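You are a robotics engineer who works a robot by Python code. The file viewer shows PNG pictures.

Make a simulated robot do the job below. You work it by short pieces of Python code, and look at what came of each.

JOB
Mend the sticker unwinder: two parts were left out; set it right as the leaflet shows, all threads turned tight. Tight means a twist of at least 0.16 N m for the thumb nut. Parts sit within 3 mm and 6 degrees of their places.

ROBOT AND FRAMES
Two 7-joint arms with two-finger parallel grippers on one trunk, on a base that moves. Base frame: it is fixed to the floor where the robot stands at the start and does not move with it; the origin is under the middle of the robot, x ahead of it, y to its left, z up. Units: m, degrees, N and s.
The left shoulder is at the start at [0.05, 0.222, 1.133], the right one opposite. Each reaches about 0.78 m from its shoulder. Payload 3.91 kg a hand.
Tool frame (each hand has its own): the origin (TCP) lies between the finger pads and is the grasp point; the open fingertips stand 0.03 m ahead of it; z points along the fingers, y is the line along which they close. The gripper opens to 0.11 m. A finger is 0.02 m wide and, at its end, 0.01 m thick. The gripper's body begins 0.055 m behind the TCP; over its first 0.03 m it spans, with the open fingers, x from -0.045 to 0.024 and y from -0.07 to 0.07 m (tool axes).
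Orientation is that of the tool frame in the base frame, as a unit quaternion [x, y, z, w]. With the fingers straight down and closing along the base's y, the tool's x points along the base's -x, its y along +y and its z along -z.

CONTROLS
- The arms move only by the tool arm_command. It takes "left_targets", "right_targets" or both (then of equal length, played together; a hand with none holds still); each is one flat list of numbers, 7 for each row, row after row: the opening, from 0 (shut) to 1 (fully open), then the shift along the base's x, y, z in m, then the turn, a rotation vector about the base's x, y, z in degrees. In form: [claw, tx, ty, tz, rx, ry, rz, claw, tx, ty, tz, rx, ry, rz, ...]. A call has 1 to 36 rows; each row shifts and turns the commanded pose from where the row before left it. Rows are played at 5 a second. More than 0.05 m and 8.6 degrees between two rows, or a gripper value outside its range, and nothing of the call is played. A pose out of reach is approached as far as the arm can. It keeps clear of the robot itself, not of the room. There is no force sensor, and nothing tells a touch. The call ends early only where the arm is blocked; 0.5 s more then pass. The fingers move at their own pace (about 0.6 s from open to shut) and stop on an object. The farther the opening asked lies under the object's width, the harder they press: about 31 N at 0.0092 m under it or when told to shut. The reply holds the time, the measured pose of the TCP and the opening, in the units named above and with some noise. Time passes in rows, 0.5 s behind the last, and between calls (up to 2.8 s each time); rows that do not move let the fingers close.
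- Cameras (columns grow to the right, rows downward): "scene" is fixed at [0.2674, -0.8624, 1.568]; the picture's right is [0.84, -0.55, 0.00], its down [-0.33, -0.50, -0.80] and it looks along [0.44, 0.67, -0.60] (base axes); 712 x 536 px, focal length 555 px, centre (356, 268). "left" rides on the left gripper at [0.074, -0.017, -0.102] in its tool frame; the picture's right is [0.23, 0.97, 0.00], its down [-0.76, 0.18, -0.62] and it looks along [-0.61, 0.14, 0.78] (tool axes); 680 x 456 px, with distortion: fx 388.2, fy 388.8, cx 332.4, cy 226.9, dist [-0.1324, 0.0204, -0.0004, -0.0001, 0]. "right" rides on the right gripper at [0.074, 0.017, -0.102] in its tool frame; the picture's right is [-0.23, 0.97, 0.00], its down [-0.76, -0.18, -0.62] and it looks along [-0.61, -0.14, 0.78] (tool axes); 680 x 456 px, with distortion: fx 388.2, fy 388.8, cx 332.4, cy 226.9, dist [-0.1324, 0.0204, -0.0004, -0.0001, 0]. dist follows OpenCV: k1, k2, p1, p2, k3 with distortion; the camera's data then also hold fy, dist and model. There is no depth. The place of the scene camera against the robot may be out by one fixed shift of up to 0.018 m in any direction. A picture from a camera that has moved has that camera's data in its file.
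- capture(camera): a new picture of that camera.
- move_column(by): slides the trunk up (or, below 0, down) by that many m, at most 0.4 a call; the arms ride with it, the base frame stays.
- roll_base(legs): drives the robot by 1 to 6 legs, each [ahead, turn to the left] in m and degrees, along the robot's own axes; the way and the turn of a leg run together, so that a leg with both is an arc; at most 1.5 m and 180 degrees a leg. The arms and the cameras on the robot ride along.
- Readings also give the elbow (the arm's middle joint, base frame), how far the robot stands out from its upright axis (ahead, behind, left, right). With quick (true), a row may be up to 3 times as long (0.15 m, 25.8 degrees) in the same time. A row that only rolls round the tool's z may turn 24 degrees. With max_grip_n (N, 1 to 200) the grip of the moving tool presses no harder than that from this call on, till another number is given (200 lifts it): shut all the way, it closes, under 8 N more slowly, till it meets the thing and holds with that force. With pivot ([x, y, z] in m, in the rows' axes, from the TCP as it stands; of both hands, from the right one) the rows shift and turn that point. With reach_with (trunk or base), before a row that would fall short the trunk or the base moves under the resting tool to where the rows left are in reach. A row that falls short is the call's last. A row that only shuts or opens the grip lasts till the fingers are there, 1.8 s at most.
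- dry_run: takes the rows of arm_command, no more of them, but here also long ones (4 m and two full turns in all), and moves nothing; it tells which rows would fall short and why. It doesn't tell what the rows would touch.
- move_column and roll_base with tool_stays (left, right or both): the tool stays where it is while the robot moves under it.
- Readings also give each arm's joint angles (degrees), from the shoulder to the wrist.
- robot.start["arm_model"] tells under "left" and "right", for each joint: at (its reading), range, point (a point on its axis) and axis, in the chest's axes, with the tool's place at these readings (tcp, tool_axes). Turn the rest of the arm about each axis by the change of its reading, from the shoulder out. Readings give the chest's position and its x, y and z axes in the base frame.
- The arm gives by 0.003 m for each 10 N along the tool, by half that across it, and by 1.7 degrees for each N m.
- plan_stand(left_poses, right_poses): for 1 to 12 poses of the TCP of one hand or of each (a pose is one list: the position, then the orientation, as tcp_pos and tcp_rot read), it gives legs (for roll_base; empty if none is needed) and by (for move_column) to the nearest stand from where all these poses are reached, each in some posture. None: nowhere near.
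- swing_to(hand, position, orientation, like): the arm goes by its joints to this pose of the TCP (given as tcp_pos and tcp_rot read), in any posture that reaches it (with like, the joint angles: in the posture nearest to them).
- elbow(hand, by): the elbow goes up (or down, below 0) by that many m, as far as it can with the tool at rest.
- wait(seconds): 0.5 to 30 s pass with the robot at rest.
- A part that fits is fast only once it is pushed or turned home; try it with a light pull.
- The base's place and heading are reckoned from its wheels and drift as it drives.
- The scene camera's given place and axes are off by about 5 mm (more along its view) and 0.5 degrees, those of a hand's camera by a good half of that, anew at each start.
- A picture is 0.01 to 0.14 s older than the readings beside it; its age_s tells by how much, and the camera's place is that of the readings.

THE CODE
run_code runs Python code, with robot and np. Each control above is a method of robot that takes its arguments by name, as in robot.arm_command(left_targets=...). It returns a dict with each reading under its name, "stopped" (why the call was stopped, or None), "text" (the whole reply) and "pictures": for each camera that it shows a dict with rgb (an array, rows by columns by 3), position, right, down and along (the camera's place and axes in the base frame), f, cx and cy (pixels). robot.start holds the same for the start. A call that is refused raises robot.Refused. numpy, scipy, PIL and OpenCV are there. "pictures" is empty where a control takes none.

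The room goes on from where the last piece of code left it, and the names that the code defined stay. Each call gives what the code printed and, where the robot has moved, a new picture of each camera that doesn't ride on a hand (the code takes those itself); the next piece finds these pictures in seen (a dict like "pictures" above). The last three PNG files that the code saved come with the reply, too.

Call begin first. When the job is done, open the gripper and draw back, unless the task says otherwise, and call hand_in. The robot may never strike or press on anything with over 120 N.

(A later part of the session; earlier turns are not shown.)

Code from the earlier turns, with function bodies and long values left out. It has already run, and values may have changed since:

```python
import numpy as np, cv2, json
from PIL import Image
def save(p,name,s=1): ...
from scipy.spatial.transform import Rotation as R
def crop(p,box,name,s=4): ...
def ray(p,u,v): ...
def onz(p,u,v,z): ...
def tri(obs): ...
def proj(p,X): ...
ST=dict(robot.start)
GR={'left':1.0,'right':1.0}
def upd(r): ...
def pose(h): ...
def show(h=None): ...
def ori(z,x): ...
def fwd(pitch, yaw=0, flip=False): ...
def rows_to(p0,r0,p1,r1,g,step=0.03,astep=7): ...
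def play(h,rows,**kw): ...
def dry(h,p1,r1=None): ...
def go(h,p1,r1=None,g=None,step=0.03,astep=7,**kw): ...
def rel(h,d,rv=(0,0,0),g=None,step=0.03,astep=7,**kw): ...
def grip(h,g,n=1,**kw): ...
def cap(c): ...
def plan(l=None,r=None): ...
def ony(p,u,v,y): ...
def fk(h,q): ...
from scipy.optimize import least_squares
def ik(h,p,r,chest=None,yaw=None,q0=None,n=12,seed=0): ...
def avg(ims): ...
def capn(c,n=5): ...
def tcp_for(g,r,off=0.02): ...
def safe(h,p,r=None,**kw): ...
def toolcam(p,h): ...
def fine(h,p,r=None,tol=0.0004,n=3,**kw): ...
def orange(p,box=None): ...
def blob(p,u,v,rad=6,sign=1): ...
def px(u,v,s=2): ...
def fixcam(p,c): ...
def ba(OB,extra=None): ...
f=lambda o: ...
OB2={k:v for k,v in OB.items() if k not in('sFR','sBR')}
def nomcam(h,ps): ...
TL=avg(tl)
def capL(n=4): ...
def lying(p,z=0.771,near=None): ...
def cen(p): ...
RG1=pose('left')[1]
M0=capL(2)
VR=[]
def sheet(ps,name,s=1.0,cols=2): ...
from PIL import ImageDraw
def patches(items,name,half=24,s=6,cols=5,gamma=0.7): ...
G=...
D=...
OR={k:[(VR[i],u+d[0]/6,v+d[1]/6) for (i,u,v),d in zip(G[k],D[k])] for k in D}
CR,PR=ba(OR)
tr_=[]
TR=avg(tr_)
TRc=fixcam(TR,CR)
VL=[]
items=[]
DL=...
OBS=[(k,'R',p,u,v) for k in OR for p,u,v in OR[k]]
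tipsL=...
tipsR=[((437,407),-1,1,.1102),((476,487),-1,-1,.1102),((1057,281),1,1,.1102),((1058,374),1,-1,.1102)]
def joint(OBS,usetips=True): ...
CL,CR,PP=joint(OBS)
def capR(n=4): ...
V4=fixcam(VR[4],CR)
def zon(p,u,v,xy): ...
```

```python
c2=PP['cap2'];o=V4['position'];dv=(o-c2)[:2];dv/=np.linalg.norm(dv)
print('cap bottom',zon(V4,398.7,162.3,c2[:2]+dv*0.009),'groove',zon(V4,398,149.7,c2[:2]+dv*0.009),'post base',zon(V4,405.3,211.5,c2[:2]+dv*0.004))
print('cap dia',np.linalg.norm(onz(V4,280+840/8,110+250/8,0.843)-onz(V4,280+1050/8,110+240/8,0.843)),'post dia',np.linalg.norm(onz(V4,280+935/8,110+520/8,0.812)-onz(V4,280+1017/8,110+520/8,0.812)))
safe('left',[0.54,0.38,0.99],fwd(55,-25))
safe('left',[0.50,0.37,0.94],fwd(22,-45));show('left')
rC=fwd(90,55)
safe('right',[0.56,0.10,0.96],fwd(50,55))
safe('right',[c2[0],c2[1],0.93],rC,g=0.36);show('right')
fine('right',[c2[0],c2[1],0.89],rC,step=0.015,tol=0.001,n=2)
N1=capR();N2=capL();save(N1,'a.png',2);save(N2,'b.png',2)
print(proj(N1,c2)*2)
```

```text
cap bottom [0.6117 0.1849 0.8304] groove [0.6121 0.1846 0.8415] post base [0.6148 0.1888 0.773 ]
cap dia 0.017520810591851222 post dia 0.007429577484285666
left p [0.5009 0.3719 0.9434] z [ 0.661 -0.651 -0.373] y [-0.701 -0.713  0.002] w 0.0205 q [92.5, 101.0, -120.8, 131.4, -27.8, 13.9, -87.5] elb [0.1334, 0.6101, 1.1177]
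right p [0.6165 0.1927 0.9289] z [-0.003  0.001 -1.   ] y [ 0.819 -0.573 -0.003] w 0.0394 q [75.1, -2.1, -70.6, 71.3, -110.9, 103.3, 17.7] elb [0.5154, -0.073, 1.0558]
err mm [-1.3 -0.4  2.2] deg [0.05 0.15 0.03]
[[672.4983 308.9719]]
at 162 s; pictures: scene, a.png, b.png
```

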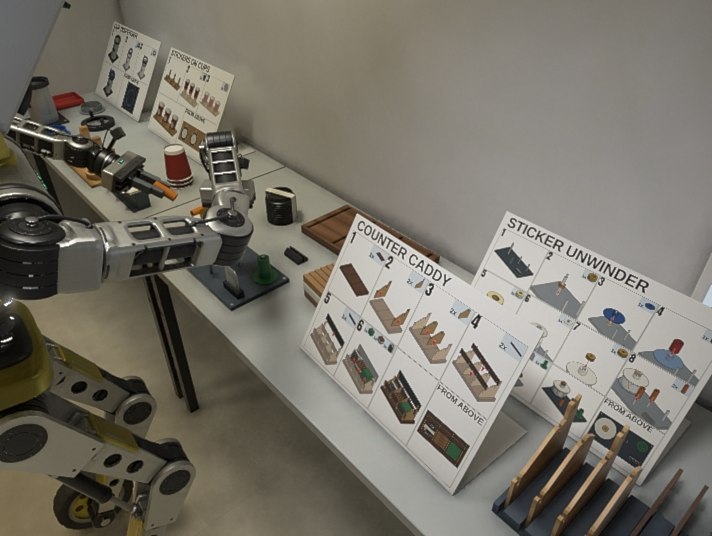

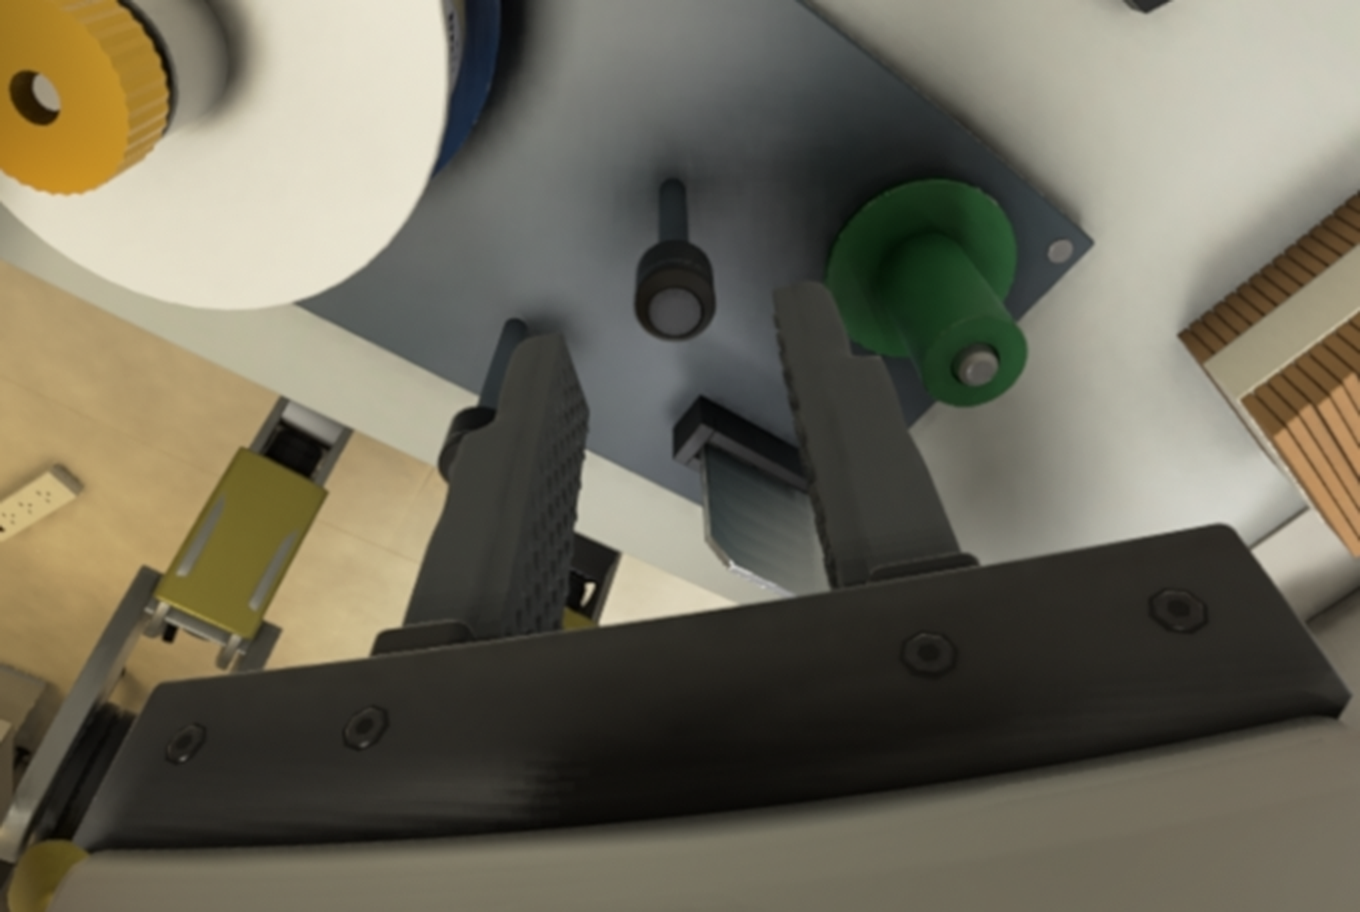

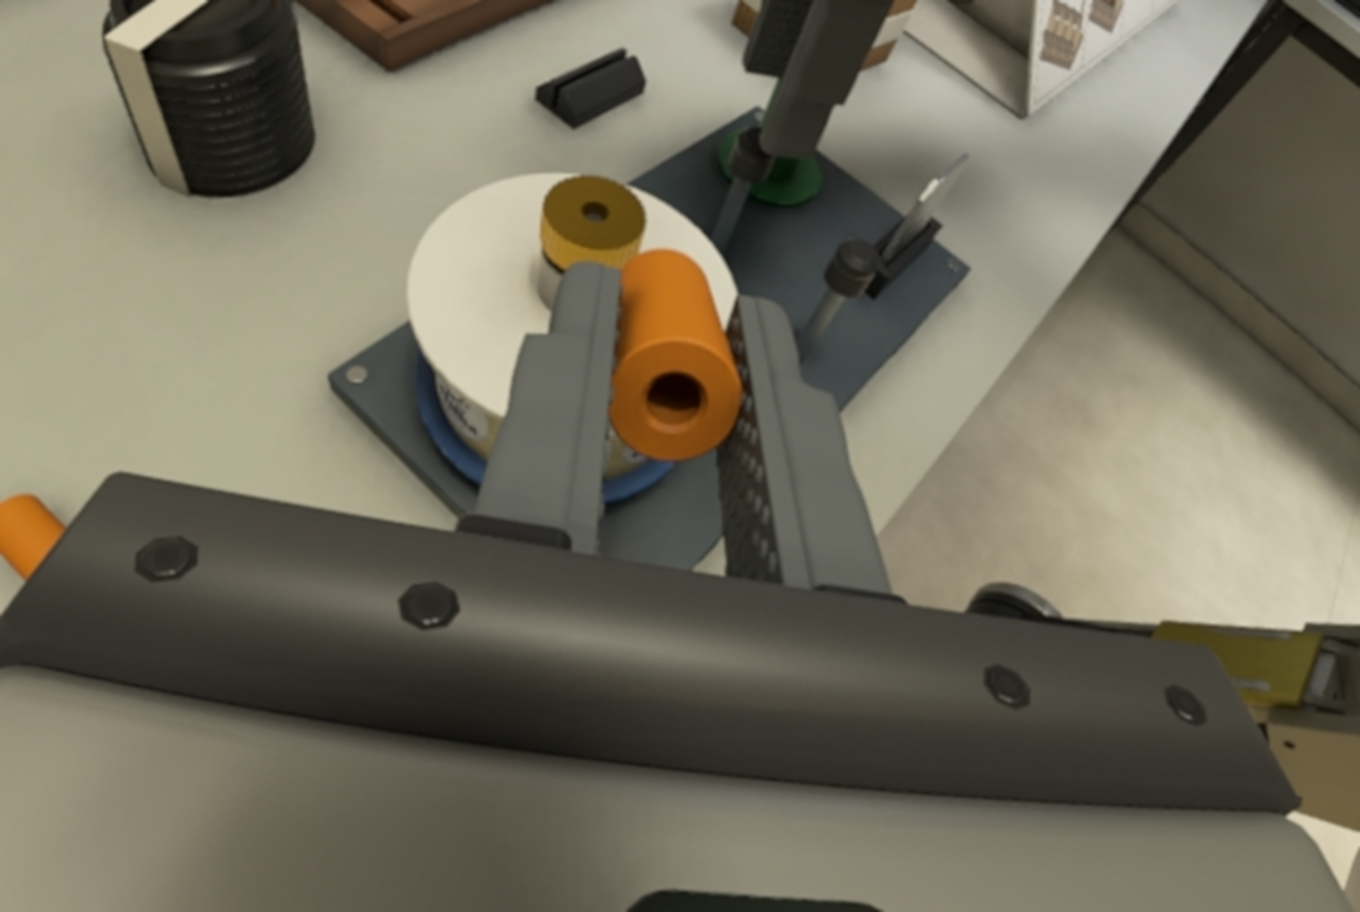

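```python
def mp(h,n=8):
    ps=[];qs=[]
    for i in range(n):
        upd(robot.capture(camera=h));p,r=pose(h);ps.append(p);qs.append(r)
    return np.mean(ps,0),R.concatenate(qs).mean(),np.std(ps,0)
p0,r0,sd=mp('right');print(p0,sd,(r0*rC.inv()).as_rotvec(degrees=True))
upd(robot.wait(seconds=1));p1,r1,sd=mp('right');print('wait',(p1-p0)*1e3,sd*1e3)
for d in [(0,0,0),(0.001,0,0),(0.001,0,0),(-0.001,0,0),(-0.001,0,0),(0,0.001,0),(0,-0.001,0),(0,0,0.002),(0,0,-0.002),(0,0,0.01),(0,0,-0.01)]:
    rel('right',d);a=pose('right')[0];p2,r2,sd=mp('right');print(d,((a-p0)*1e3).round(1),((p2-p0)*1e3).round(2),(r2*rC.inv()).as_rotvec(degrees=True).round(2),ST['clock'])
```

```text
[0.6156 0.1919 0.8922] [0. 0. 0.] [0.0487 0.1545 0.0261]
wait [-0.1  0.4 -0.4] [0. 0. 0.]
(0, 0, 0) [-0.1  0.4 -0.4] [-0.1  0.4 -0.4] [0.05 0.15 0.03] 163.7
(0.001, 0, 0) [ 2.  -0.5 -0.9] [ 2.  -0.5 -0.9] [0.15 0.21 0.03] 164.2
(0.001, 0, 0) [2.7 0.2 0.5] [2.7 0.2 0.5] [0.05 0.15 0.03] 164.7
(-0.001, 0, 0) [ 1.5  0.5 -0.9] [ 1.5  0.5 -0.9] [0.05 0.15 0.03] 165.3
(-0.001, 0, 0) [1.  0.2 1. ] [1.  0.2 1. ] [0.05 0.15 0.13] 165.6
(0, 0.001, 0) [-0.1  0.9 -0.8] [-0.1  0.9 -0.8] [0.05 0.15 0.03] 166.1
(0, -0.001, 0) [ 0.4  0.6 -1.1] [ 0.4  0.6 -1.1] [0.15 0.21 0.03] 166.7
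(0, 0, 0.002) [ 1.4 -0.1  1. ] [ 1.4 -0.1  1. ] [0.05 0.15 0.03] 167.3
(0, 0, -0.002) [ 1.1 -0.2 -1.7] [ 1.1 -0.2 -1.7] [0.05 0.15 0.03] 168.0
(0, 0, 0.01) [0.2 0.  9.2] [0.2 0.  9.2] [0.05 0.15 0.13] 168.5
(0, 0, -0.01) [ 0.3  0.3 -2. ] [ 0.3  0.3 -2. ] [0.15 0.21 0.03] 169.1
at 169 s; pictures: scene
```

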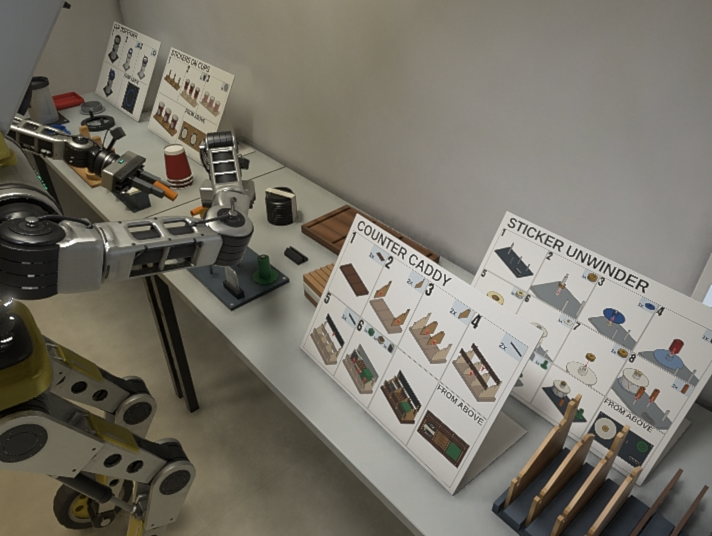

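```python
CMD={}
def mp(h,n=10):
    ps=[];qs=[]
    for i in range(n):
        upd(robot.wait(seconds=0.5));p,r=pose(h);ps.append(p);qs.append(r)
    return np.mean(ps,0),R.concatenate(qs).mean()
def sync(h,n=12):
    p,r=mp(h,n)
    if h in CMD: print('sync',h,'meas-cmd mm',((p-CMD[h][0])*1e3).round(2),'deg',(r*CMD[h][1].inv()).as_rotvec(degrees=True).round(2))
    CMD[h]=(p,r)
def mv(h,p1,r1=None,g=None,step=0.03,astep=7,check=True,**kw):
    p0,r0=CMD[h];r1=r0 if r1 is None else r1;g=GR[h] if g is None else g;p1=np.array(p1,float)
    if check:
        rows=rows_to(p0,r0,p1,r1,g,0.048,8.4)
        t=robot.dry_run(**{h+'_targets':[float(x) for row in rows for x in row]})['text']
        if 'every row' not in t: raise RuntimeError(t)
    x=play(h,rows_to(p0,r0,p1,r1,g,step,astep),**kw)
    if x.get('stopped'):
        CMD[h]=pose(h);raise RuntimeError(x['text'])
    CMD[h]=(p1,r1);return x
def mr(h,d,**kw): return mv(h,CMD[h][0]+np.array(d),check=False,**kw)
def capT(h,n=8):
    ims=[];ps=[]
    for i in range(n):
        upd(robot.wait(seconds=0.5));ims.append(cap(h));ps.append(pose(h))
    p=fixcam(avg(ims),CL if h=='left' else CR);p['tcp']=np.mean([a for a,b in ps],0);p['rot']=R.concatenate([b for a,b in ps]).mean();return p
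def track(a,b,u,v,half=18,srch=25):
    u,v=int(round(u)),int(round(v));A=cv2.cvtColor(a['rgb'],cv2.COLOR_RGB2GRAY).astype(np.float32);B=cv2.cvtColor(b['rgb'],cv2.COLOR_RGB2GRAY).astype(np.float32)
    T=A[v-half:v+half+1,u-half:u+half+1];y0=max(0,v-half-srch);x0=max(0,u-half-srch)
    s=cv2.matchTemplate(B[y0:v+half+srch+1,x0:u+half+srch+1],T,cv2.TM_CCOEFF_NORMED);_,m,_,(x,y)=cv2.minMaxLoc(s)
    f=lambda a,b,c:0.5*(a-c)/(a-2*b+c)
    dx=f(*s[y,x-1:x+2]) if 0<x<s.shape[1]-1 else 0;dy=f(*s[y-1:y+2,x]) if 0<y<s.shape[0]-1 else 0
    return np.array([x+dx+x0+half-u,y+dy+y0+half-v]),round(m,2)
sync('right');sync('left')
A=capT('right',3);u,v=proj(A,c2)[0]
for d in [(0.0005,0,0),(0.0005,0,0),(-0.0005,0,0),(-0.0005,0,0),(0,0.001,0),(0,-0.001,0),(0.03,0,0.05),(-0.03,0,-0.05)]:
    mr('right',d);upd(robot.wait(seconds=0.5));B=cap('right');t,m=track(A,B,u,v)
    print(d,m,((onz(A,u,v,0.848)-onz(A,u+t[0],v+t[1],0.848))*1e3).round(2))
```

```text
(0.0005, 0, 0) 0.99 [0.53 0.81 0.  ]
(0.0005, 0, 0) 0.99 [1.37 0.31 0.  ]
(-0.0005, 0, 0) 0.99 [1.01 1.17 0.  ]
(-0.0005, 0, 0) 1.0 [0.05 0.01 0.  ]
(0, 0.001, 0) 0.99 [0.24 1.65 0.  ]
(0, -0.001, 0) 0.99 [0.58 0.33 0.  ]
(0.03, 0, 0.05) 0.56 [-9.   -7.09  0.  ]
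(-0.03, 0, -0.05) 0.99 [-0.61  1.61  0.  ]
at 191 s; pictures: scene
```

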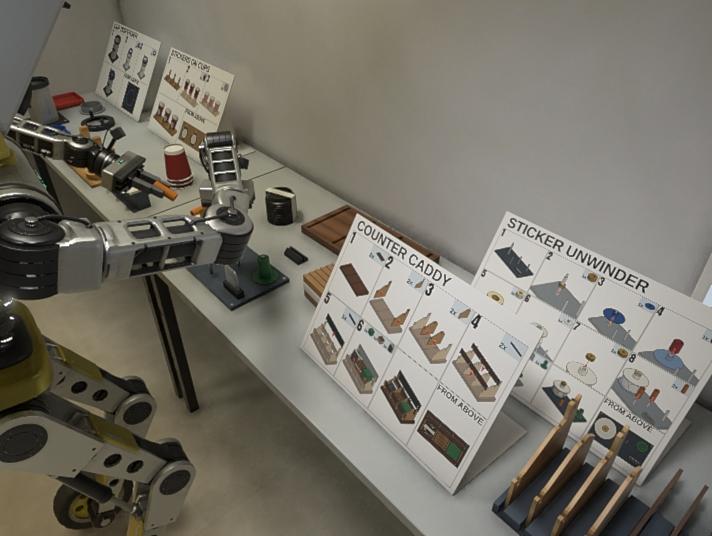

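```python
for i in range(14):
    upd(robot.wait(seconds=0.5));B=cap('right');t,m=track(A,B,u,v);t2,_=track(A,B,445,292,14,6)
    print(ST['clock'],m,t.round(2),t2.round(2),((onz(A,u,v,0.848)-onz(A,u+t[0],v+t[1],0.848))*1e3).round(2),((pose('right')[0]-CMD['right'][0])*1e3).round(1),ST['chest position'],ST['robot x, y, heading'])
```

```text
191.9 0.99 [3.84 1.38] [-0.04 -0.01] [-0.61  1.65  0.  ] [-0.7  2.5  0.1] [0.163, 0.0953, 1.1352] [0.1626, 0.0913, 4.3]
192.4 0.99 [3.99 1.31] [-0.04 -0.01] [-0.68  1.68  0.  ] [-0.7  2.5  0.1] [0.163, 0.0953, 1.1352] [0.1626, 0.0913, 4.3]
192.9 0.99 [3.97 1.31] [-0.03 -0.01] [-0.67  1.67  0.  ] [-0.7  2.5  0.1] [0.163, 0.0953, 1.1352] [0.1626, 0.0913, 4.3]
193.5 0.99 [3.87 1.37] [-0.04 -0.01] [-0.63  1.65  0.  ] [-0.7  2.5  0.1] [0.163, 0.0953, 1.1352] [0.1626, 0.0913, 4.3]
194.0 0.99 [3.84 1.34] [-0.02 -0.01] [-0.63  1.64  0.  ] [-0.7  2.5  0.1] [0.163, 0.0953, 1.1352] [0.1626, 0.0913, 4.3]
194.5 0.99 [3.84 1.37] [-0.04 -0.  ] [-0.62  1.65  0.  ] [-0.7  2.5  0.1] [0.163, 0.0953, 1.1352] [0.1626, 0.0913, 4.3]
195.0 0.99 [3.86 1.36] [-0.03 -0.  ] [-0.63  1.65  0.  ] [-0.7  2.5  0.1] [0.163, 0.0953, 1.1352] [0.1626, 0.0913, 4.3]
195.5 0.99 [3.88 1.35] [-0.02 -0.01] [-0.64  1.65  0.  ] [-0.7  2.5  0.1] [0.163, 0.0953, 1.1352] [0.1626, 0.0913, 4.3]
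196.0 0.99 [3.87 1.34] [-0.02  0.  ] [-0.64  1.65  0.  ] [-0.7  2.5  0.1] [0.163, 0.0953, 1.1352] [0.1626, 0.0913, 4.3]
196.5 0.99 [3.86 1.35] [-0.04 -0.01] [-0.63  1.65  0.  ] [-0.7  2.5  0.1] [0.163, 0.0953, 1.1352] [0.1626, 0.0913, 4.3]
197.0 0.99 [3.87 1.35] [-0.  0.] [-0.63  1.65  0.  ] [-0.7  2.5  0.1] [0.163, 0.0953, 1.1352] [0.1626, 0.0913, 4.3]
197.5 0.99 [3.87 1.36] [-0.03 -0.  ] [-0.63  1.65  0.  ] [-0.7  2.5  0.1] [0.163, 0.0953, 1.1352] [0.1626, 0.0913, 4.3]
198.1 0.99 [3.87 1.36] [-0.04 -0.01] [-0.63  1.65  0.  ] [-0.7  2.5  0.1] [0.163, 0.0953, 1.1352] [0.1626, 0.0913, 4.3]
198.6 0.99 [3.87 1.36] [-0.02 -0.  ] [-0.63  1.65  0.  ] [-0.7  2.5  0.1] [0.163, 0.0953, 1.1352] [0.1626, 0.0913, 4.3]
at 199 s; pictures: scene
```

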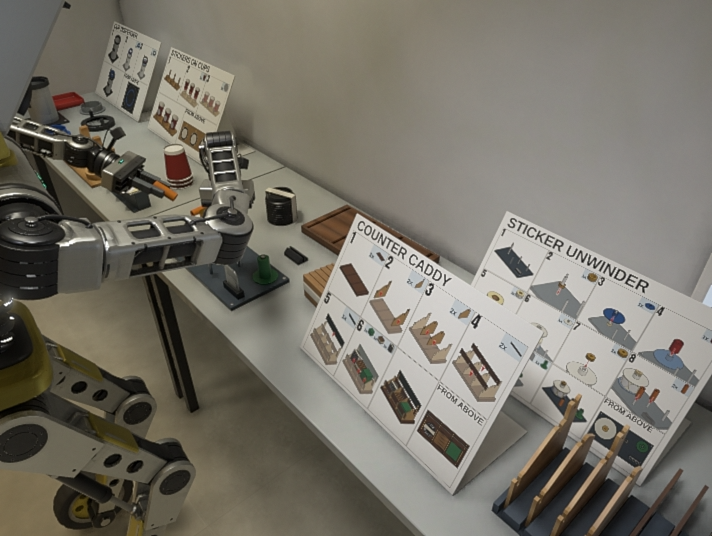

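```python
TRc=fixcam(TR,CR);TLc=fixcam(TL,CL)
def tooled(p,h):
    q=dict(TRc if h=='right' else TLc);q['rgb']=p['rgb'];return q
def sync(h): CMD[h]=pose(h)
def capT(h,n=3):
    upd(robot.wait(seconds=0.5));return fixcam(capn(h,n),CL if h=='left' else CR)
print(CMD['right'][0])
mv('right',[c2[0],c2[1],0.875],rC,step=0.008,g=0.3)
mv('right',[c2[0],c2[1],0.862],rC,step=0.005);show('right')
N3=capT('right');N4=capT('left',1)
crop(N3,(260,100,420,260),'a.png',6);crop(N4,(320,0,480,160),'b.png',6)
print(proj(tooled(N3,'right'),[[0,0,0.014]]),proj(N3,c2))
```

```text
[0.6158 0.1921 0.8904]
right p [0.6169 0.1923 0.8637] z [ 0.001 -0.002 -1.   ] y [ 0.819 -0.573  0.002] w 0.0326 q [69.7, -1.7, -76.6, 68.9, -114.3, 95.1, 16.4] elb [0.507, -0.0729, 1.0362]
[[339.706  197.8353]] [[336.1034 193.8492]]
at 201 s; pictures: scene, a.png, b.png
```

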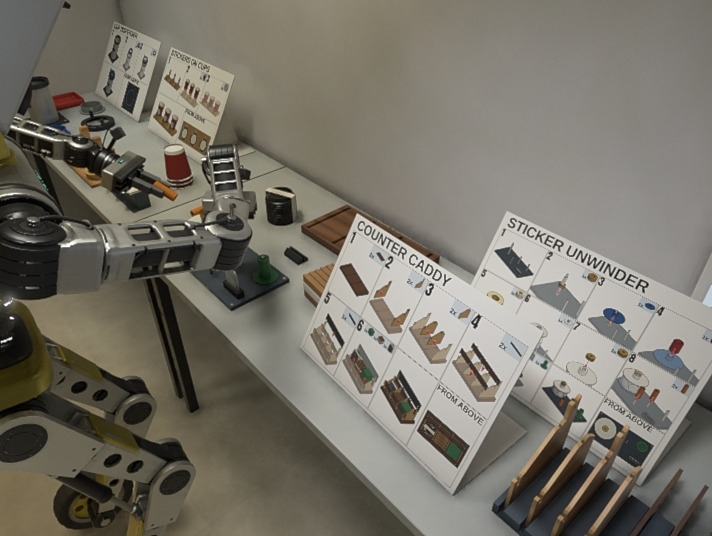

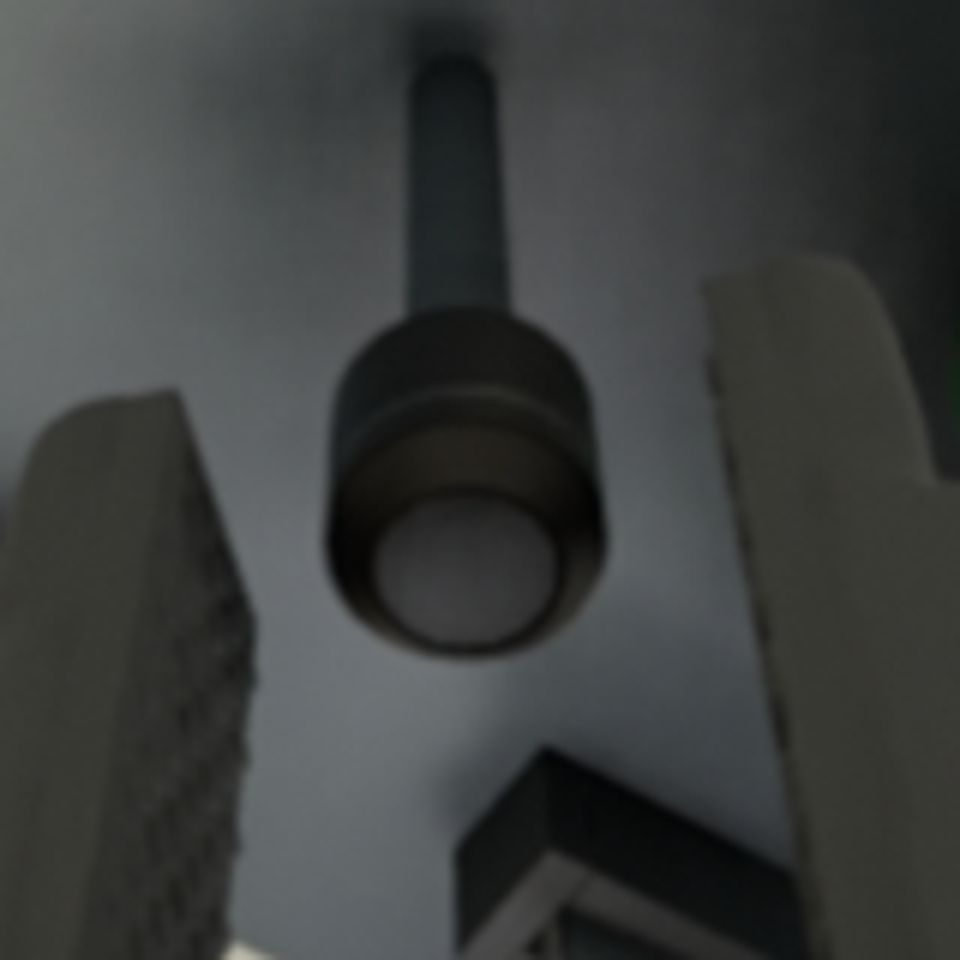

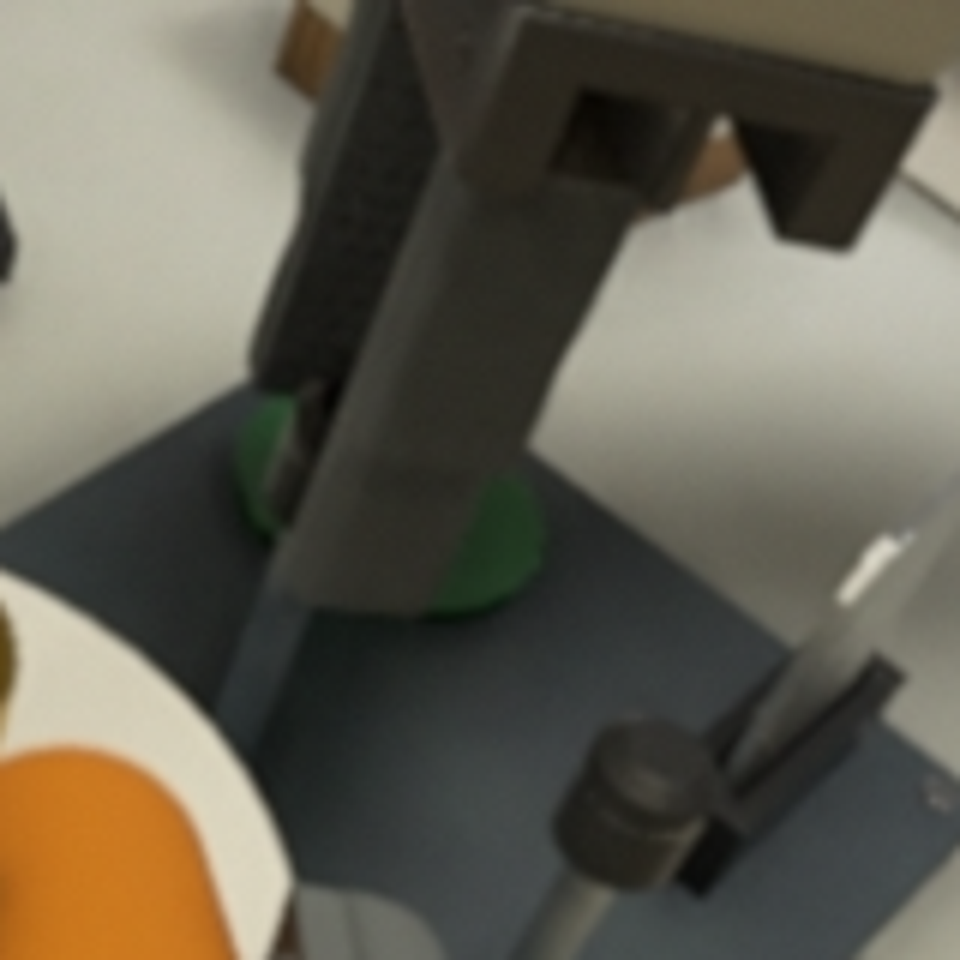

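```python
mr('right',[0,0,-0.001])
grip('right',0.0,1,max_grip_n=200);show('right')
K0=capT('right');PG2=CMD['right'][0].copy()
def rep(A,pts,h='right'):
    B=cap(h);out=[]
    for (u,v,half) in pts:
        t,m=track(A,B,u,v,half,30);out.append((t.round(1).tolist(),m))
    print('cmd',((CMD[h][0]-PG2)*1e3).round(1),'meas',((pose(h)[0]-PG2)*1e3).round(1),'w',ST[h+'_width'],out);return B
pts=[(337,192,18),(335,113,14),(530,122,14)]
for i in range(4):
    mr('right',[0,0,0.002],step=0.001);B=rep(K0,pts)
sheet([K0,B],'a.png',1.2)
```

```text
right p [0.6172 0.1928 0.8617] z [ 0.004 -0.003 -1.   ] y [ 0.819 -0.573  0.004] w 0.0172 q [69.6, -1.7, -76.6, 68.9, -114.4, 95.0, 16.5] elb [0.507, -0.0729, 1.0362]
cmd [0. 0. 2.] meas [0.3 0.5 0.7] w 0.0172 [([-0.0, 0.0], 1.0), ([0.0, -0.0], 1.0), ([0.10000000149011612, -0.20000000298023224], 1.0)]
cmd [0. 0. 4.] meas [ 0.2 -0.1  4.9] w 0.0172 [([-0.10000000149011612, 0.0], 1.0), ([-0.699999988079071, -1.7999999523162842], 0.99), ([-3.0, -1.899999976158142], 0.99)]
cmd [0. 0. 6.] meas [0.1 0.4 5.9] w 0.0172 [([-0.10000000149011612, 0.0], 1.0), ([-0.4000000059604645, -2.4000000953674316], 0.98), ([-3.200000047683716, -2.700000047683716], 0.99)]
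cmd [0. 0. 8.] meas [ 1.   0.5 10.4] w 0.0172 [([-0.0, -0.0], 1.0), ([-0.800000011920929, -4.5], 0.98), ([-4.699999809265137, -4.400000095367432], 0.99)]
at 206 s; pictures: scene, a.png
```

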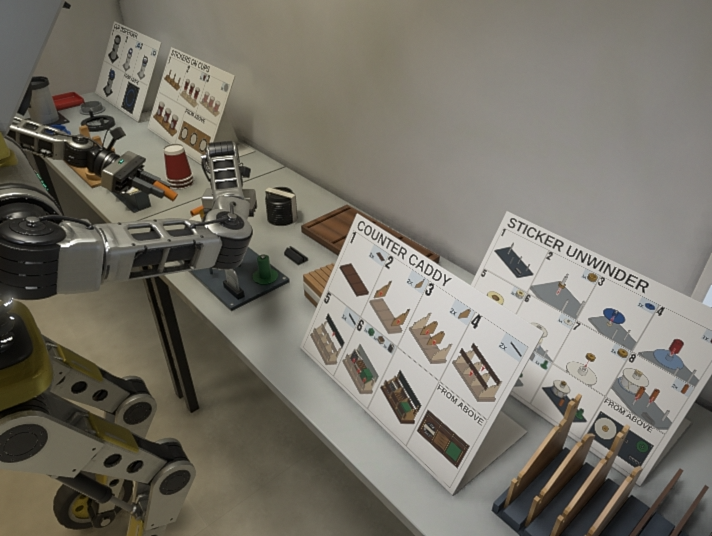

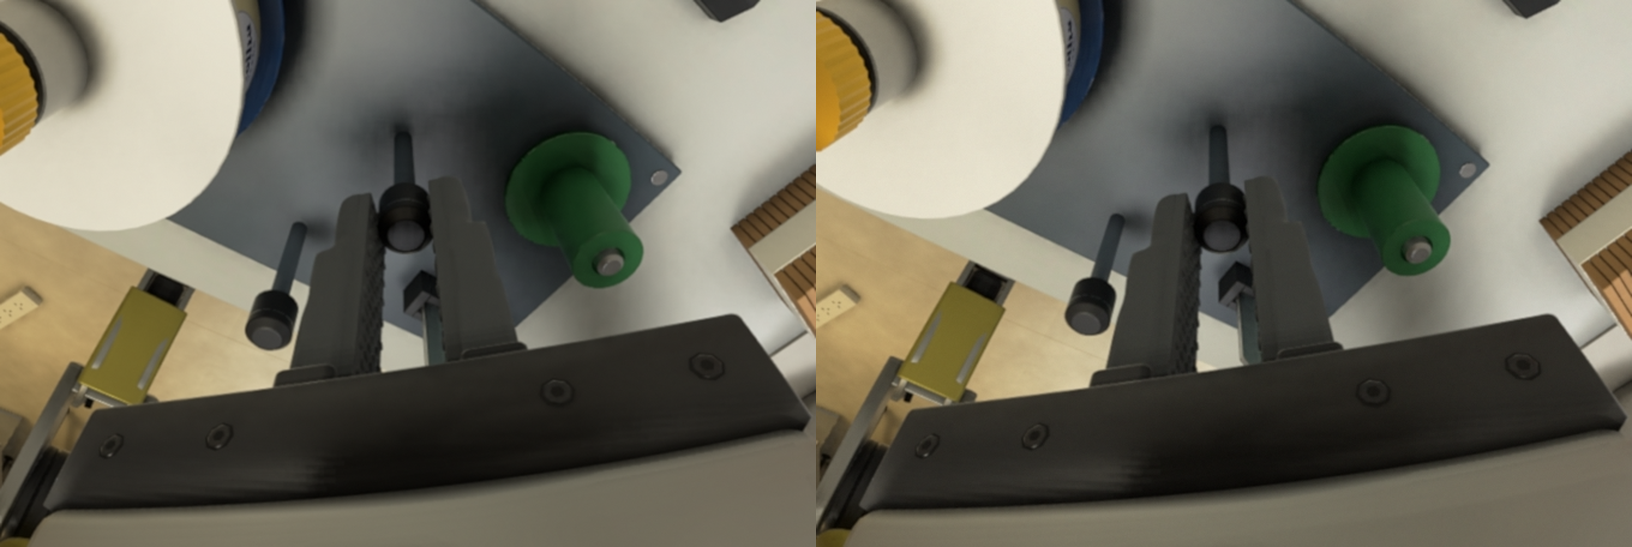

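```python
K8=capT('right')
mr('right',[0,0,0.005],step=0.002);K13=rep(K0,pts);K13=capT('right')
mr('right',[0,0,0.005],step=0.002);K18=rep(K0,pts);K18=capT('right')
mr('right',[0,0,0.022],step=0.006);K40=rep(K0,pts[:1]);K40=capT('right');N5=capT('left')
patches([('K0',K0,337,160),('K8',K8,337,160),('K13',K13,337,160),('K18',K18,337,160),('K40',K40,337,150)],'a.png',half=65,s=3,cols=3)
crop(N5,(320,0,480,160),'b.png',6)
```

```text
cmd [ 0.  0. 13.] meas [ 0.2 -0.5 13.9] w 0.0172 [([-0.10000000149011612, -0.10000000149011612], 0.99), ([-1.2999999523162842, -8.199999809265137], 0.95), ([-9.0, -9.0], 0.99)]
cmd [ 0.  0. 18.] meas [ 1.2  0.7 19.7] w 0.0172 [([-0.10000000149011612, -0.4000000059604645], 0.95), ([-0.6000000238418579, -10.399999618530273], 0.95), ([-10.800000190734863, -10.300000190734863], 0.98)]
cmd [ 0.  0. 40.] meas [ 0.5  1.1 43.4] w 0.0172 [([-0.10000000149011612, -0.10000000149011612], 0.96)]
at 212 s; pictures: scene, a.png, b.png
```

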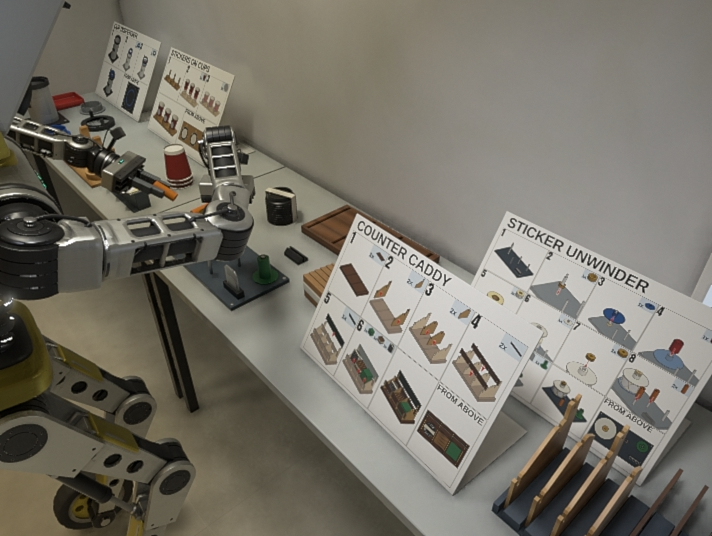

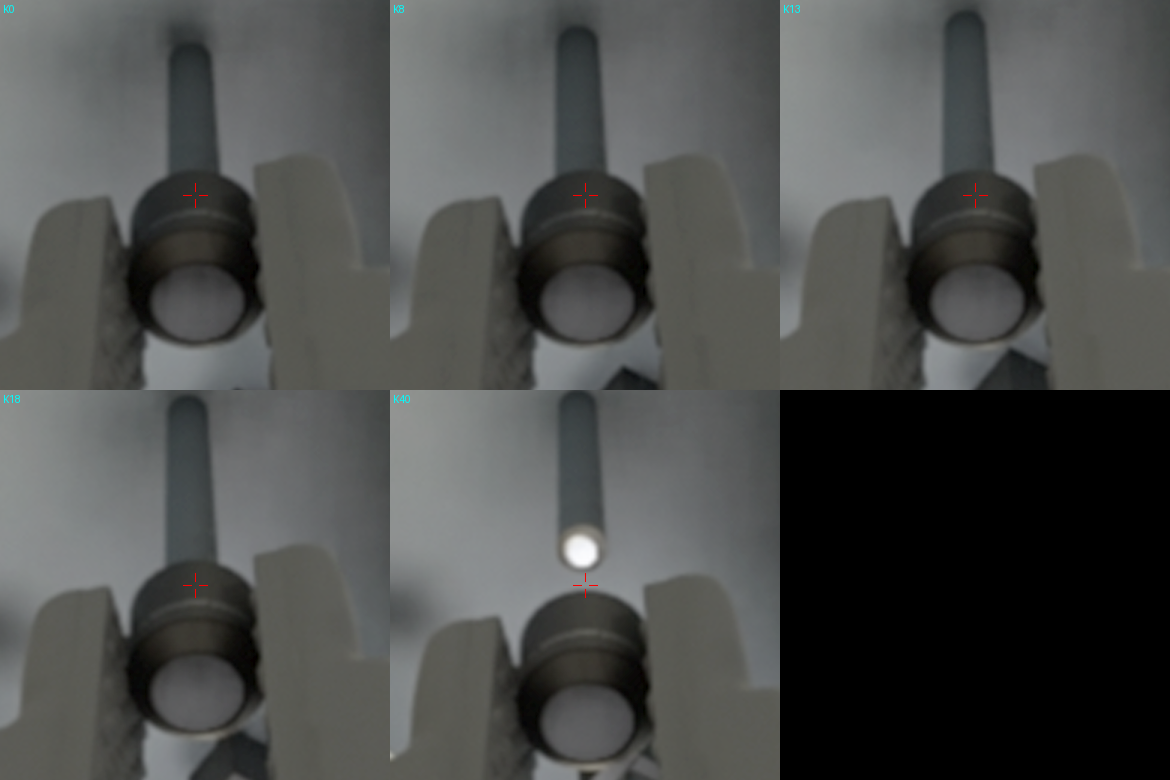

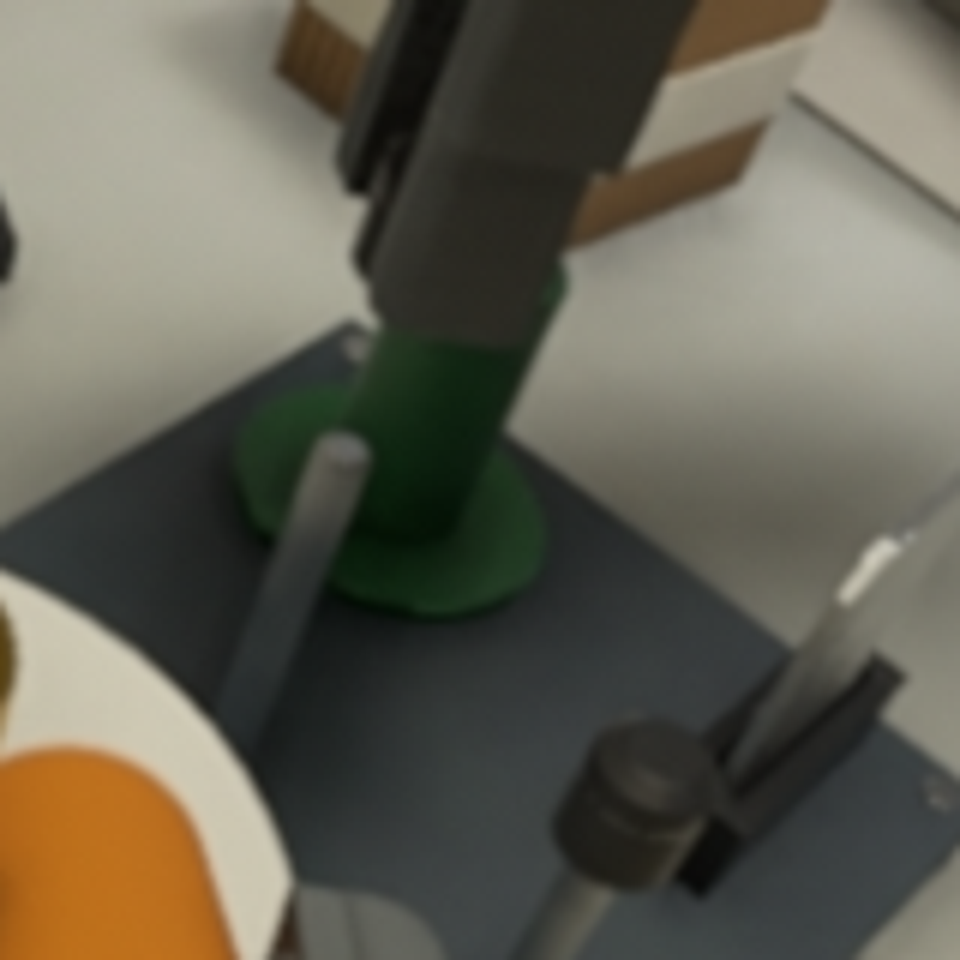

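```python
print('post top',tri([(N5,320+346/6,452/6),(K40,337+(581-585)/3,150+(550-585)/3)]))
QC=ST['right_joint angles']
mr('right',[0,0,0.05])
mv('right',[0.56,0.10,0.96],fwd(50,55))
OBSP=(np.array([0.525,0.065,0.905]),fwd(10,58))
mv('right',*OBSP);show('right')
sync('left')
print(RG1.as_matrix(),(RG1*fwd(80,15).inv()).as_rotvec(degrees=True))
rI=R.from_euler('z',-55,degrees=True)*RG1
mv('left',[0.55,0.33,0.99],fwd(55,-40));show('left')
mv('left',[0.613,0.196,0.94],rI);show('left')
A1=capT('right');B1=capT('left');save(A1,'a.png',2);save(B1,'b.png',2)
```

```text
post top (array([0.6165, 0.1928, 0.8388]), [0.0013, 0.0013])
right p [0.5255 0.0644 0.9063] z [ 0.524  0.835 -0.168] y [ 0.847 -0.531  0.004] w 0.0172 q [6.5, 51.7, -46.4, 130.7, -165.1, 12.6, 23.5] elb [0.2851, -0.344, 0.9451]
[[ 0.9513  0.2609  0.1644]
 [ 0.2565 -0.9654  0.0479]
 [ 0.1712 -0.0034 -0.9852]] [0.1527 0.1857 0.1228]
left p [0.5509 0.329  0.9915] z [ 0.44  -0.374 -0.817] y [-0.645 -0.764  0.002] w 0.0205 q [73.2, 74.3, -69.4, 130.1, -97.4, 61.6, 11.9] elb [0.2713, 0.6056, 1.1175]
left p [0.6108 0.1946 0.942 ] z [ 0.135 -0.106 -0.985] y [-0.641 -0.768 -0.005] w 0.0205 q [82.3, 29.6, -81.8, 101.1, -100.4, 86.9, 26.2] elb [0.4531, 0.4687, 1.1004]
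at 220 s; pictures: scene, a.png, b.png
```

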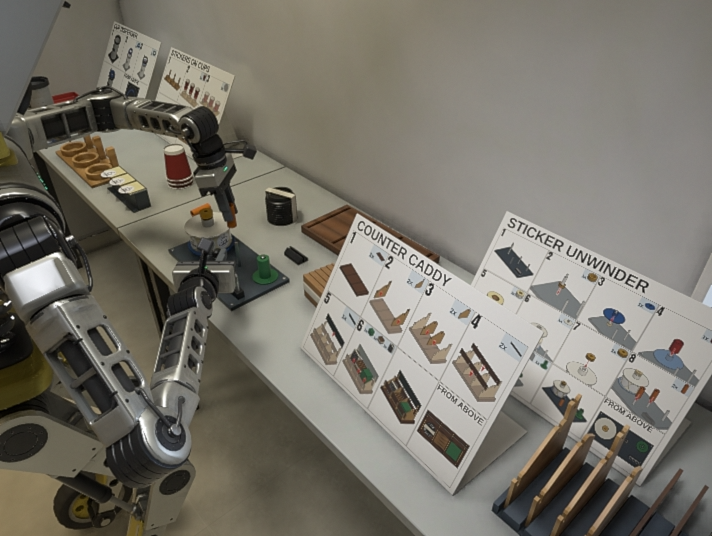

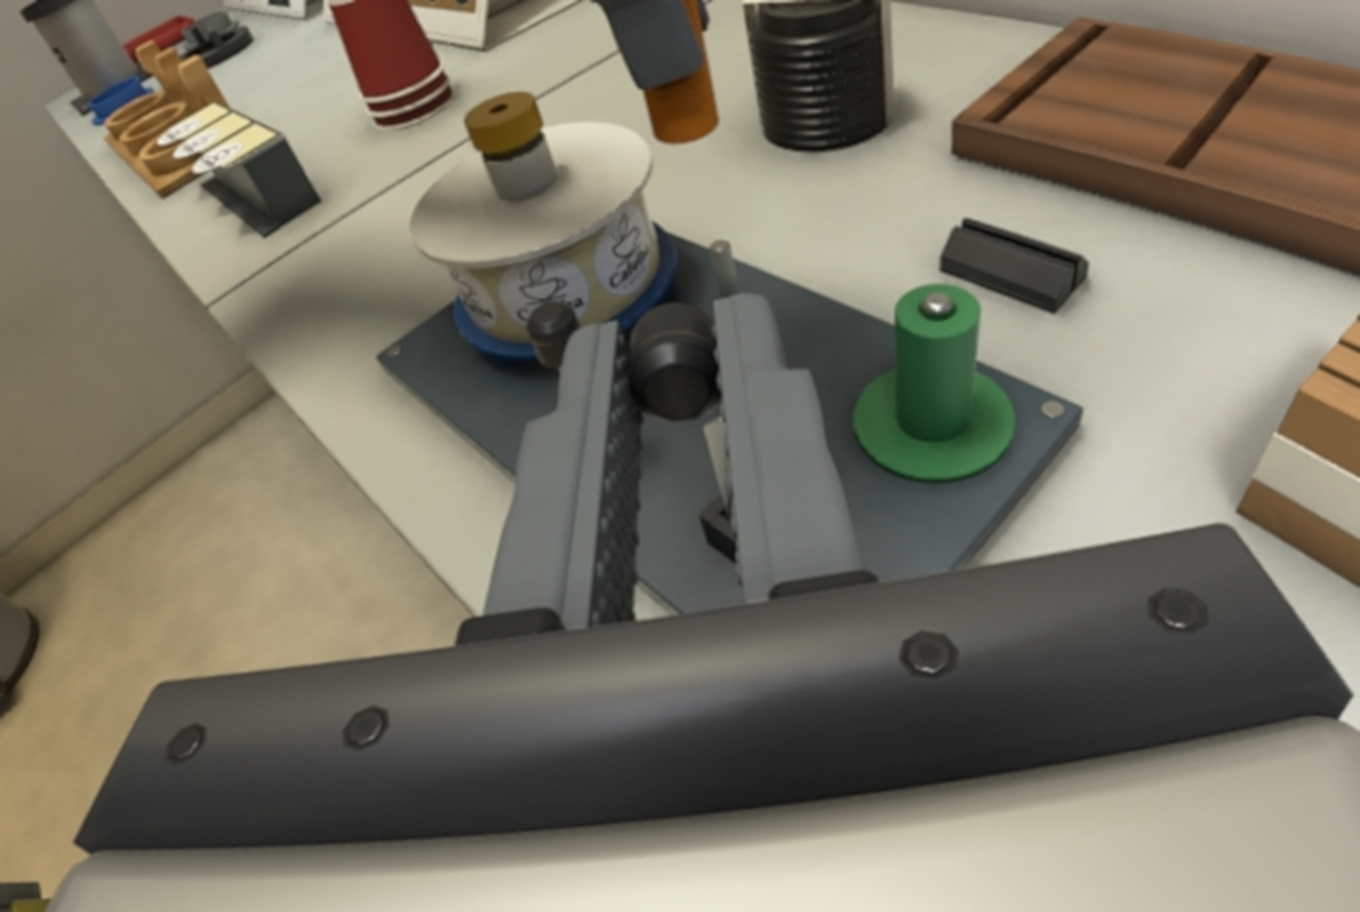

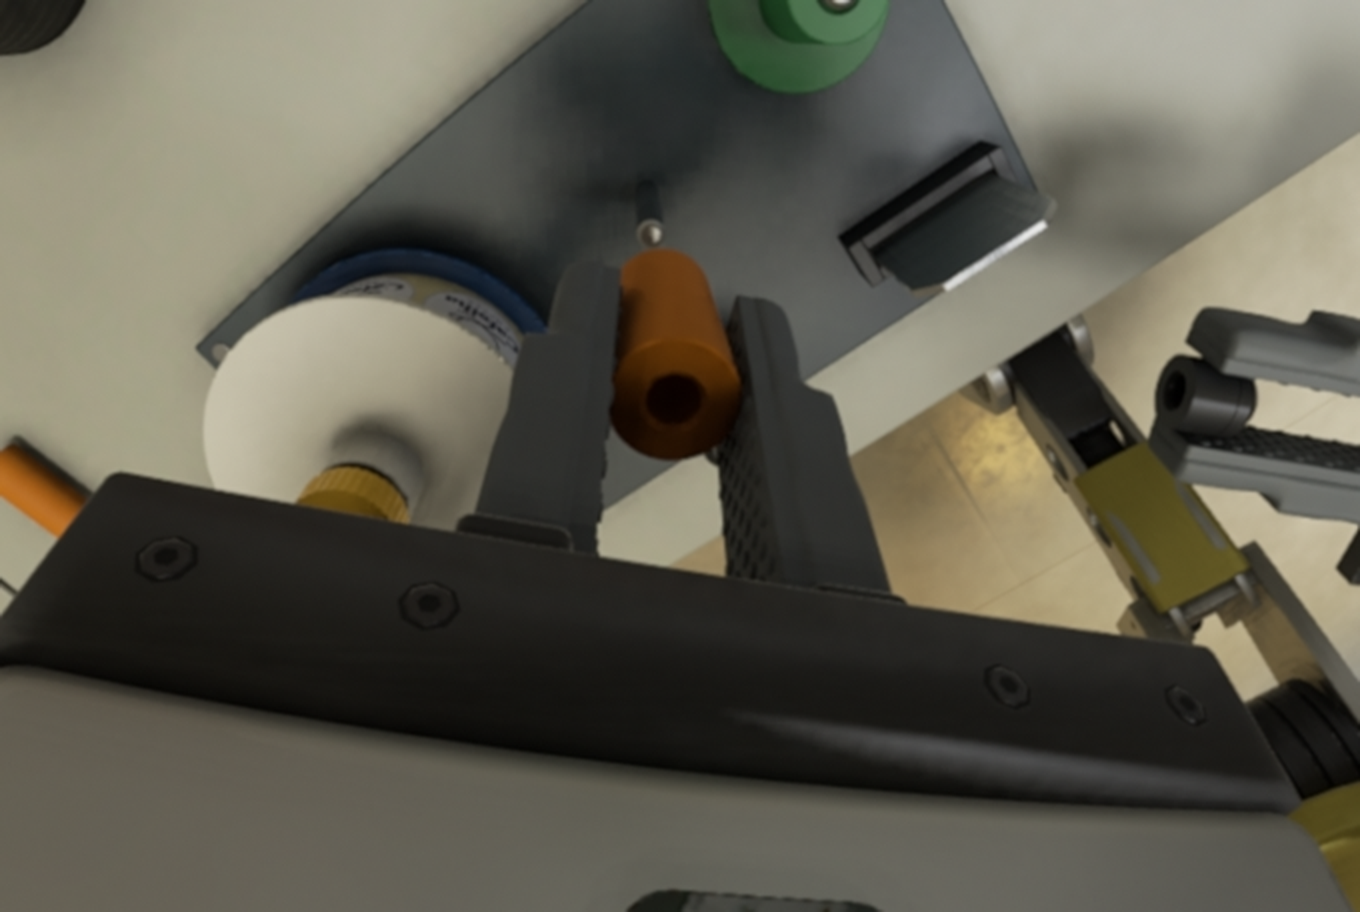

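```python
def circ(c,r,z,n=60):
    a=np.linspace(0,2*np.pi,n);return np.c_[c[0]+r*np.cos(a),c[1]+r*np.sin(a),np.full(n,z)]
def overlay(p,curves,u,v,half=55,s=6,gamma=0.75,lab=''):
    sz=2*half*s;M=np.array([[1/s,0,u-(sz/2-.5)/s],[0,1/s,v-(sz/2-.5)/s]])
    im=cv2.warpAffine(p['rgb'],M,(sz,sz),flags=cv2.INTER_CUBIC|cv2.WARP_INVERSE_MAP)
    im=Image.fromarray((255*(im/255.)**gamma).astype(np.uint8));d=ImageDraw.Draw(im)
    for C,col in curves:
        q=(proj(p,C)-[u,v])*s+sz/2-.5;d.line([tuple(x) for x in q],fill=col,width=1)
    d.text((3,3),lab,fill=(0,255,255));return im
def cyl(p,c,r,z0,z1,col=(0,255,0)):
    d=(np.array(c[:2])-p['position'][:2]);L=np.linalg.norm(d);d/=L;n=np.array([-d[1],d[0]]);a=np.arcsin(min(1,r/L))
    out=[(circ(c,r,z0),col),(circ(c,r,z1),col)]
    for sg in(1,-1):
        e=np.array(c[:2])+r*(sg*n*np.cos(a)-d*np.sin(a));out.append((np.c_[np.tile(e,(8,1)),np.linspace(z0,z1,8)],col))
    return out
def side(ims,name):
    W=Image.new('RGB',(sum(i.width for i in ims),max(i.height for i in ims)));x=0
    for i in ims: W.paste(i,(x,0));x+=i.width
    W.save(name)
ZP=0.840
pL=onz(B1,*px(651,234),ZP);pR=onz(A1,*px(720,245),ZP);print(pL,pR)
TB=tooled(B1,'left')
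rtop=onz(B1,*px(674,398),pose('left')[0][2]+0.0035);print('roller top',rtop,rtop-pose('left')[0])
ims=[overlay(B1,cyl(B1,rtop,0.011,rtop[2]-0.056,rtop[2])+cyl(B1,pL,0.004,0.77,ZP-0.001,(255,0,0)),332,155,80,4),
     overlay(A1,cyl(A1,rtop,0.011,rtop[2]-0.056,rtop[2])+cyl(A1,pR,0.004,0.77,ZP-0.001,(255,0,0)),345,80,80,4)]
side(ims,'a.png')
```

```text
[0.6184 0.1942 0.84  ] [0.6163 0.1913 0.84  ]
roller top [0.6161 0.1938 0.9456] [ 0.0051 -0.0008  0.0035]
at 220 s; pictures: a.png
```

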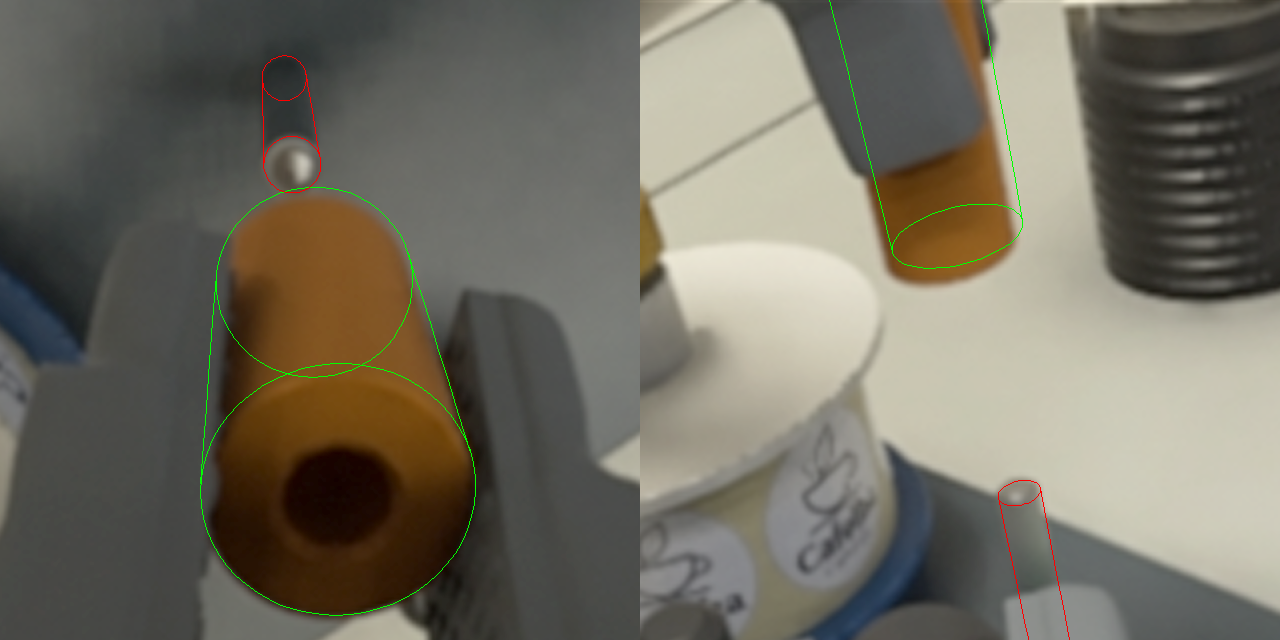

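```python
mr('left',[0.0029,0.0001,-0.038],step=0.01);show('left')
def rollview(name='a.png',post=None,prev=None):
    A=capT('right');B=capT('left',2);t=pose('left')[0]
    rt=onz(B,*RTOP,t[2]+0.0035)
    ims=[overlay(B,cyl(B,rt,0.011,rt[2]-0.057,rt[2])+cyl(B,rt,0.004,0.77,ZP-0.001,(255,0,0)),332,150,70,5),
     overlay(A,cyl(A,pR,0.011,rt[2]-0.059,rt[2]-0.03)+cyl(A,pR,0.004,0.80,ZP-0.001,(255,0,0)),*(proj(A,pR)[0]-[0,10]),39,9)]
    side(ims,name);return A,B,rt
RTOP=px(674,398)
A2,B2,rt=rollview();print(rt)
```

```text
left p [0.6154 0.1961 0.9016] z [ 0.136 -0.111 -0.985] y [-0.643 -0.766 -0.002] w 0.0205 q [78.4, 29.4, -84.2, 99.3, -104.4, 82.7, 25.1] elb [0.4504, 0.4691, 1.0822]
[0.6183 0.1938 0.9053]
at 222 s; pictures: scene, a.png
```

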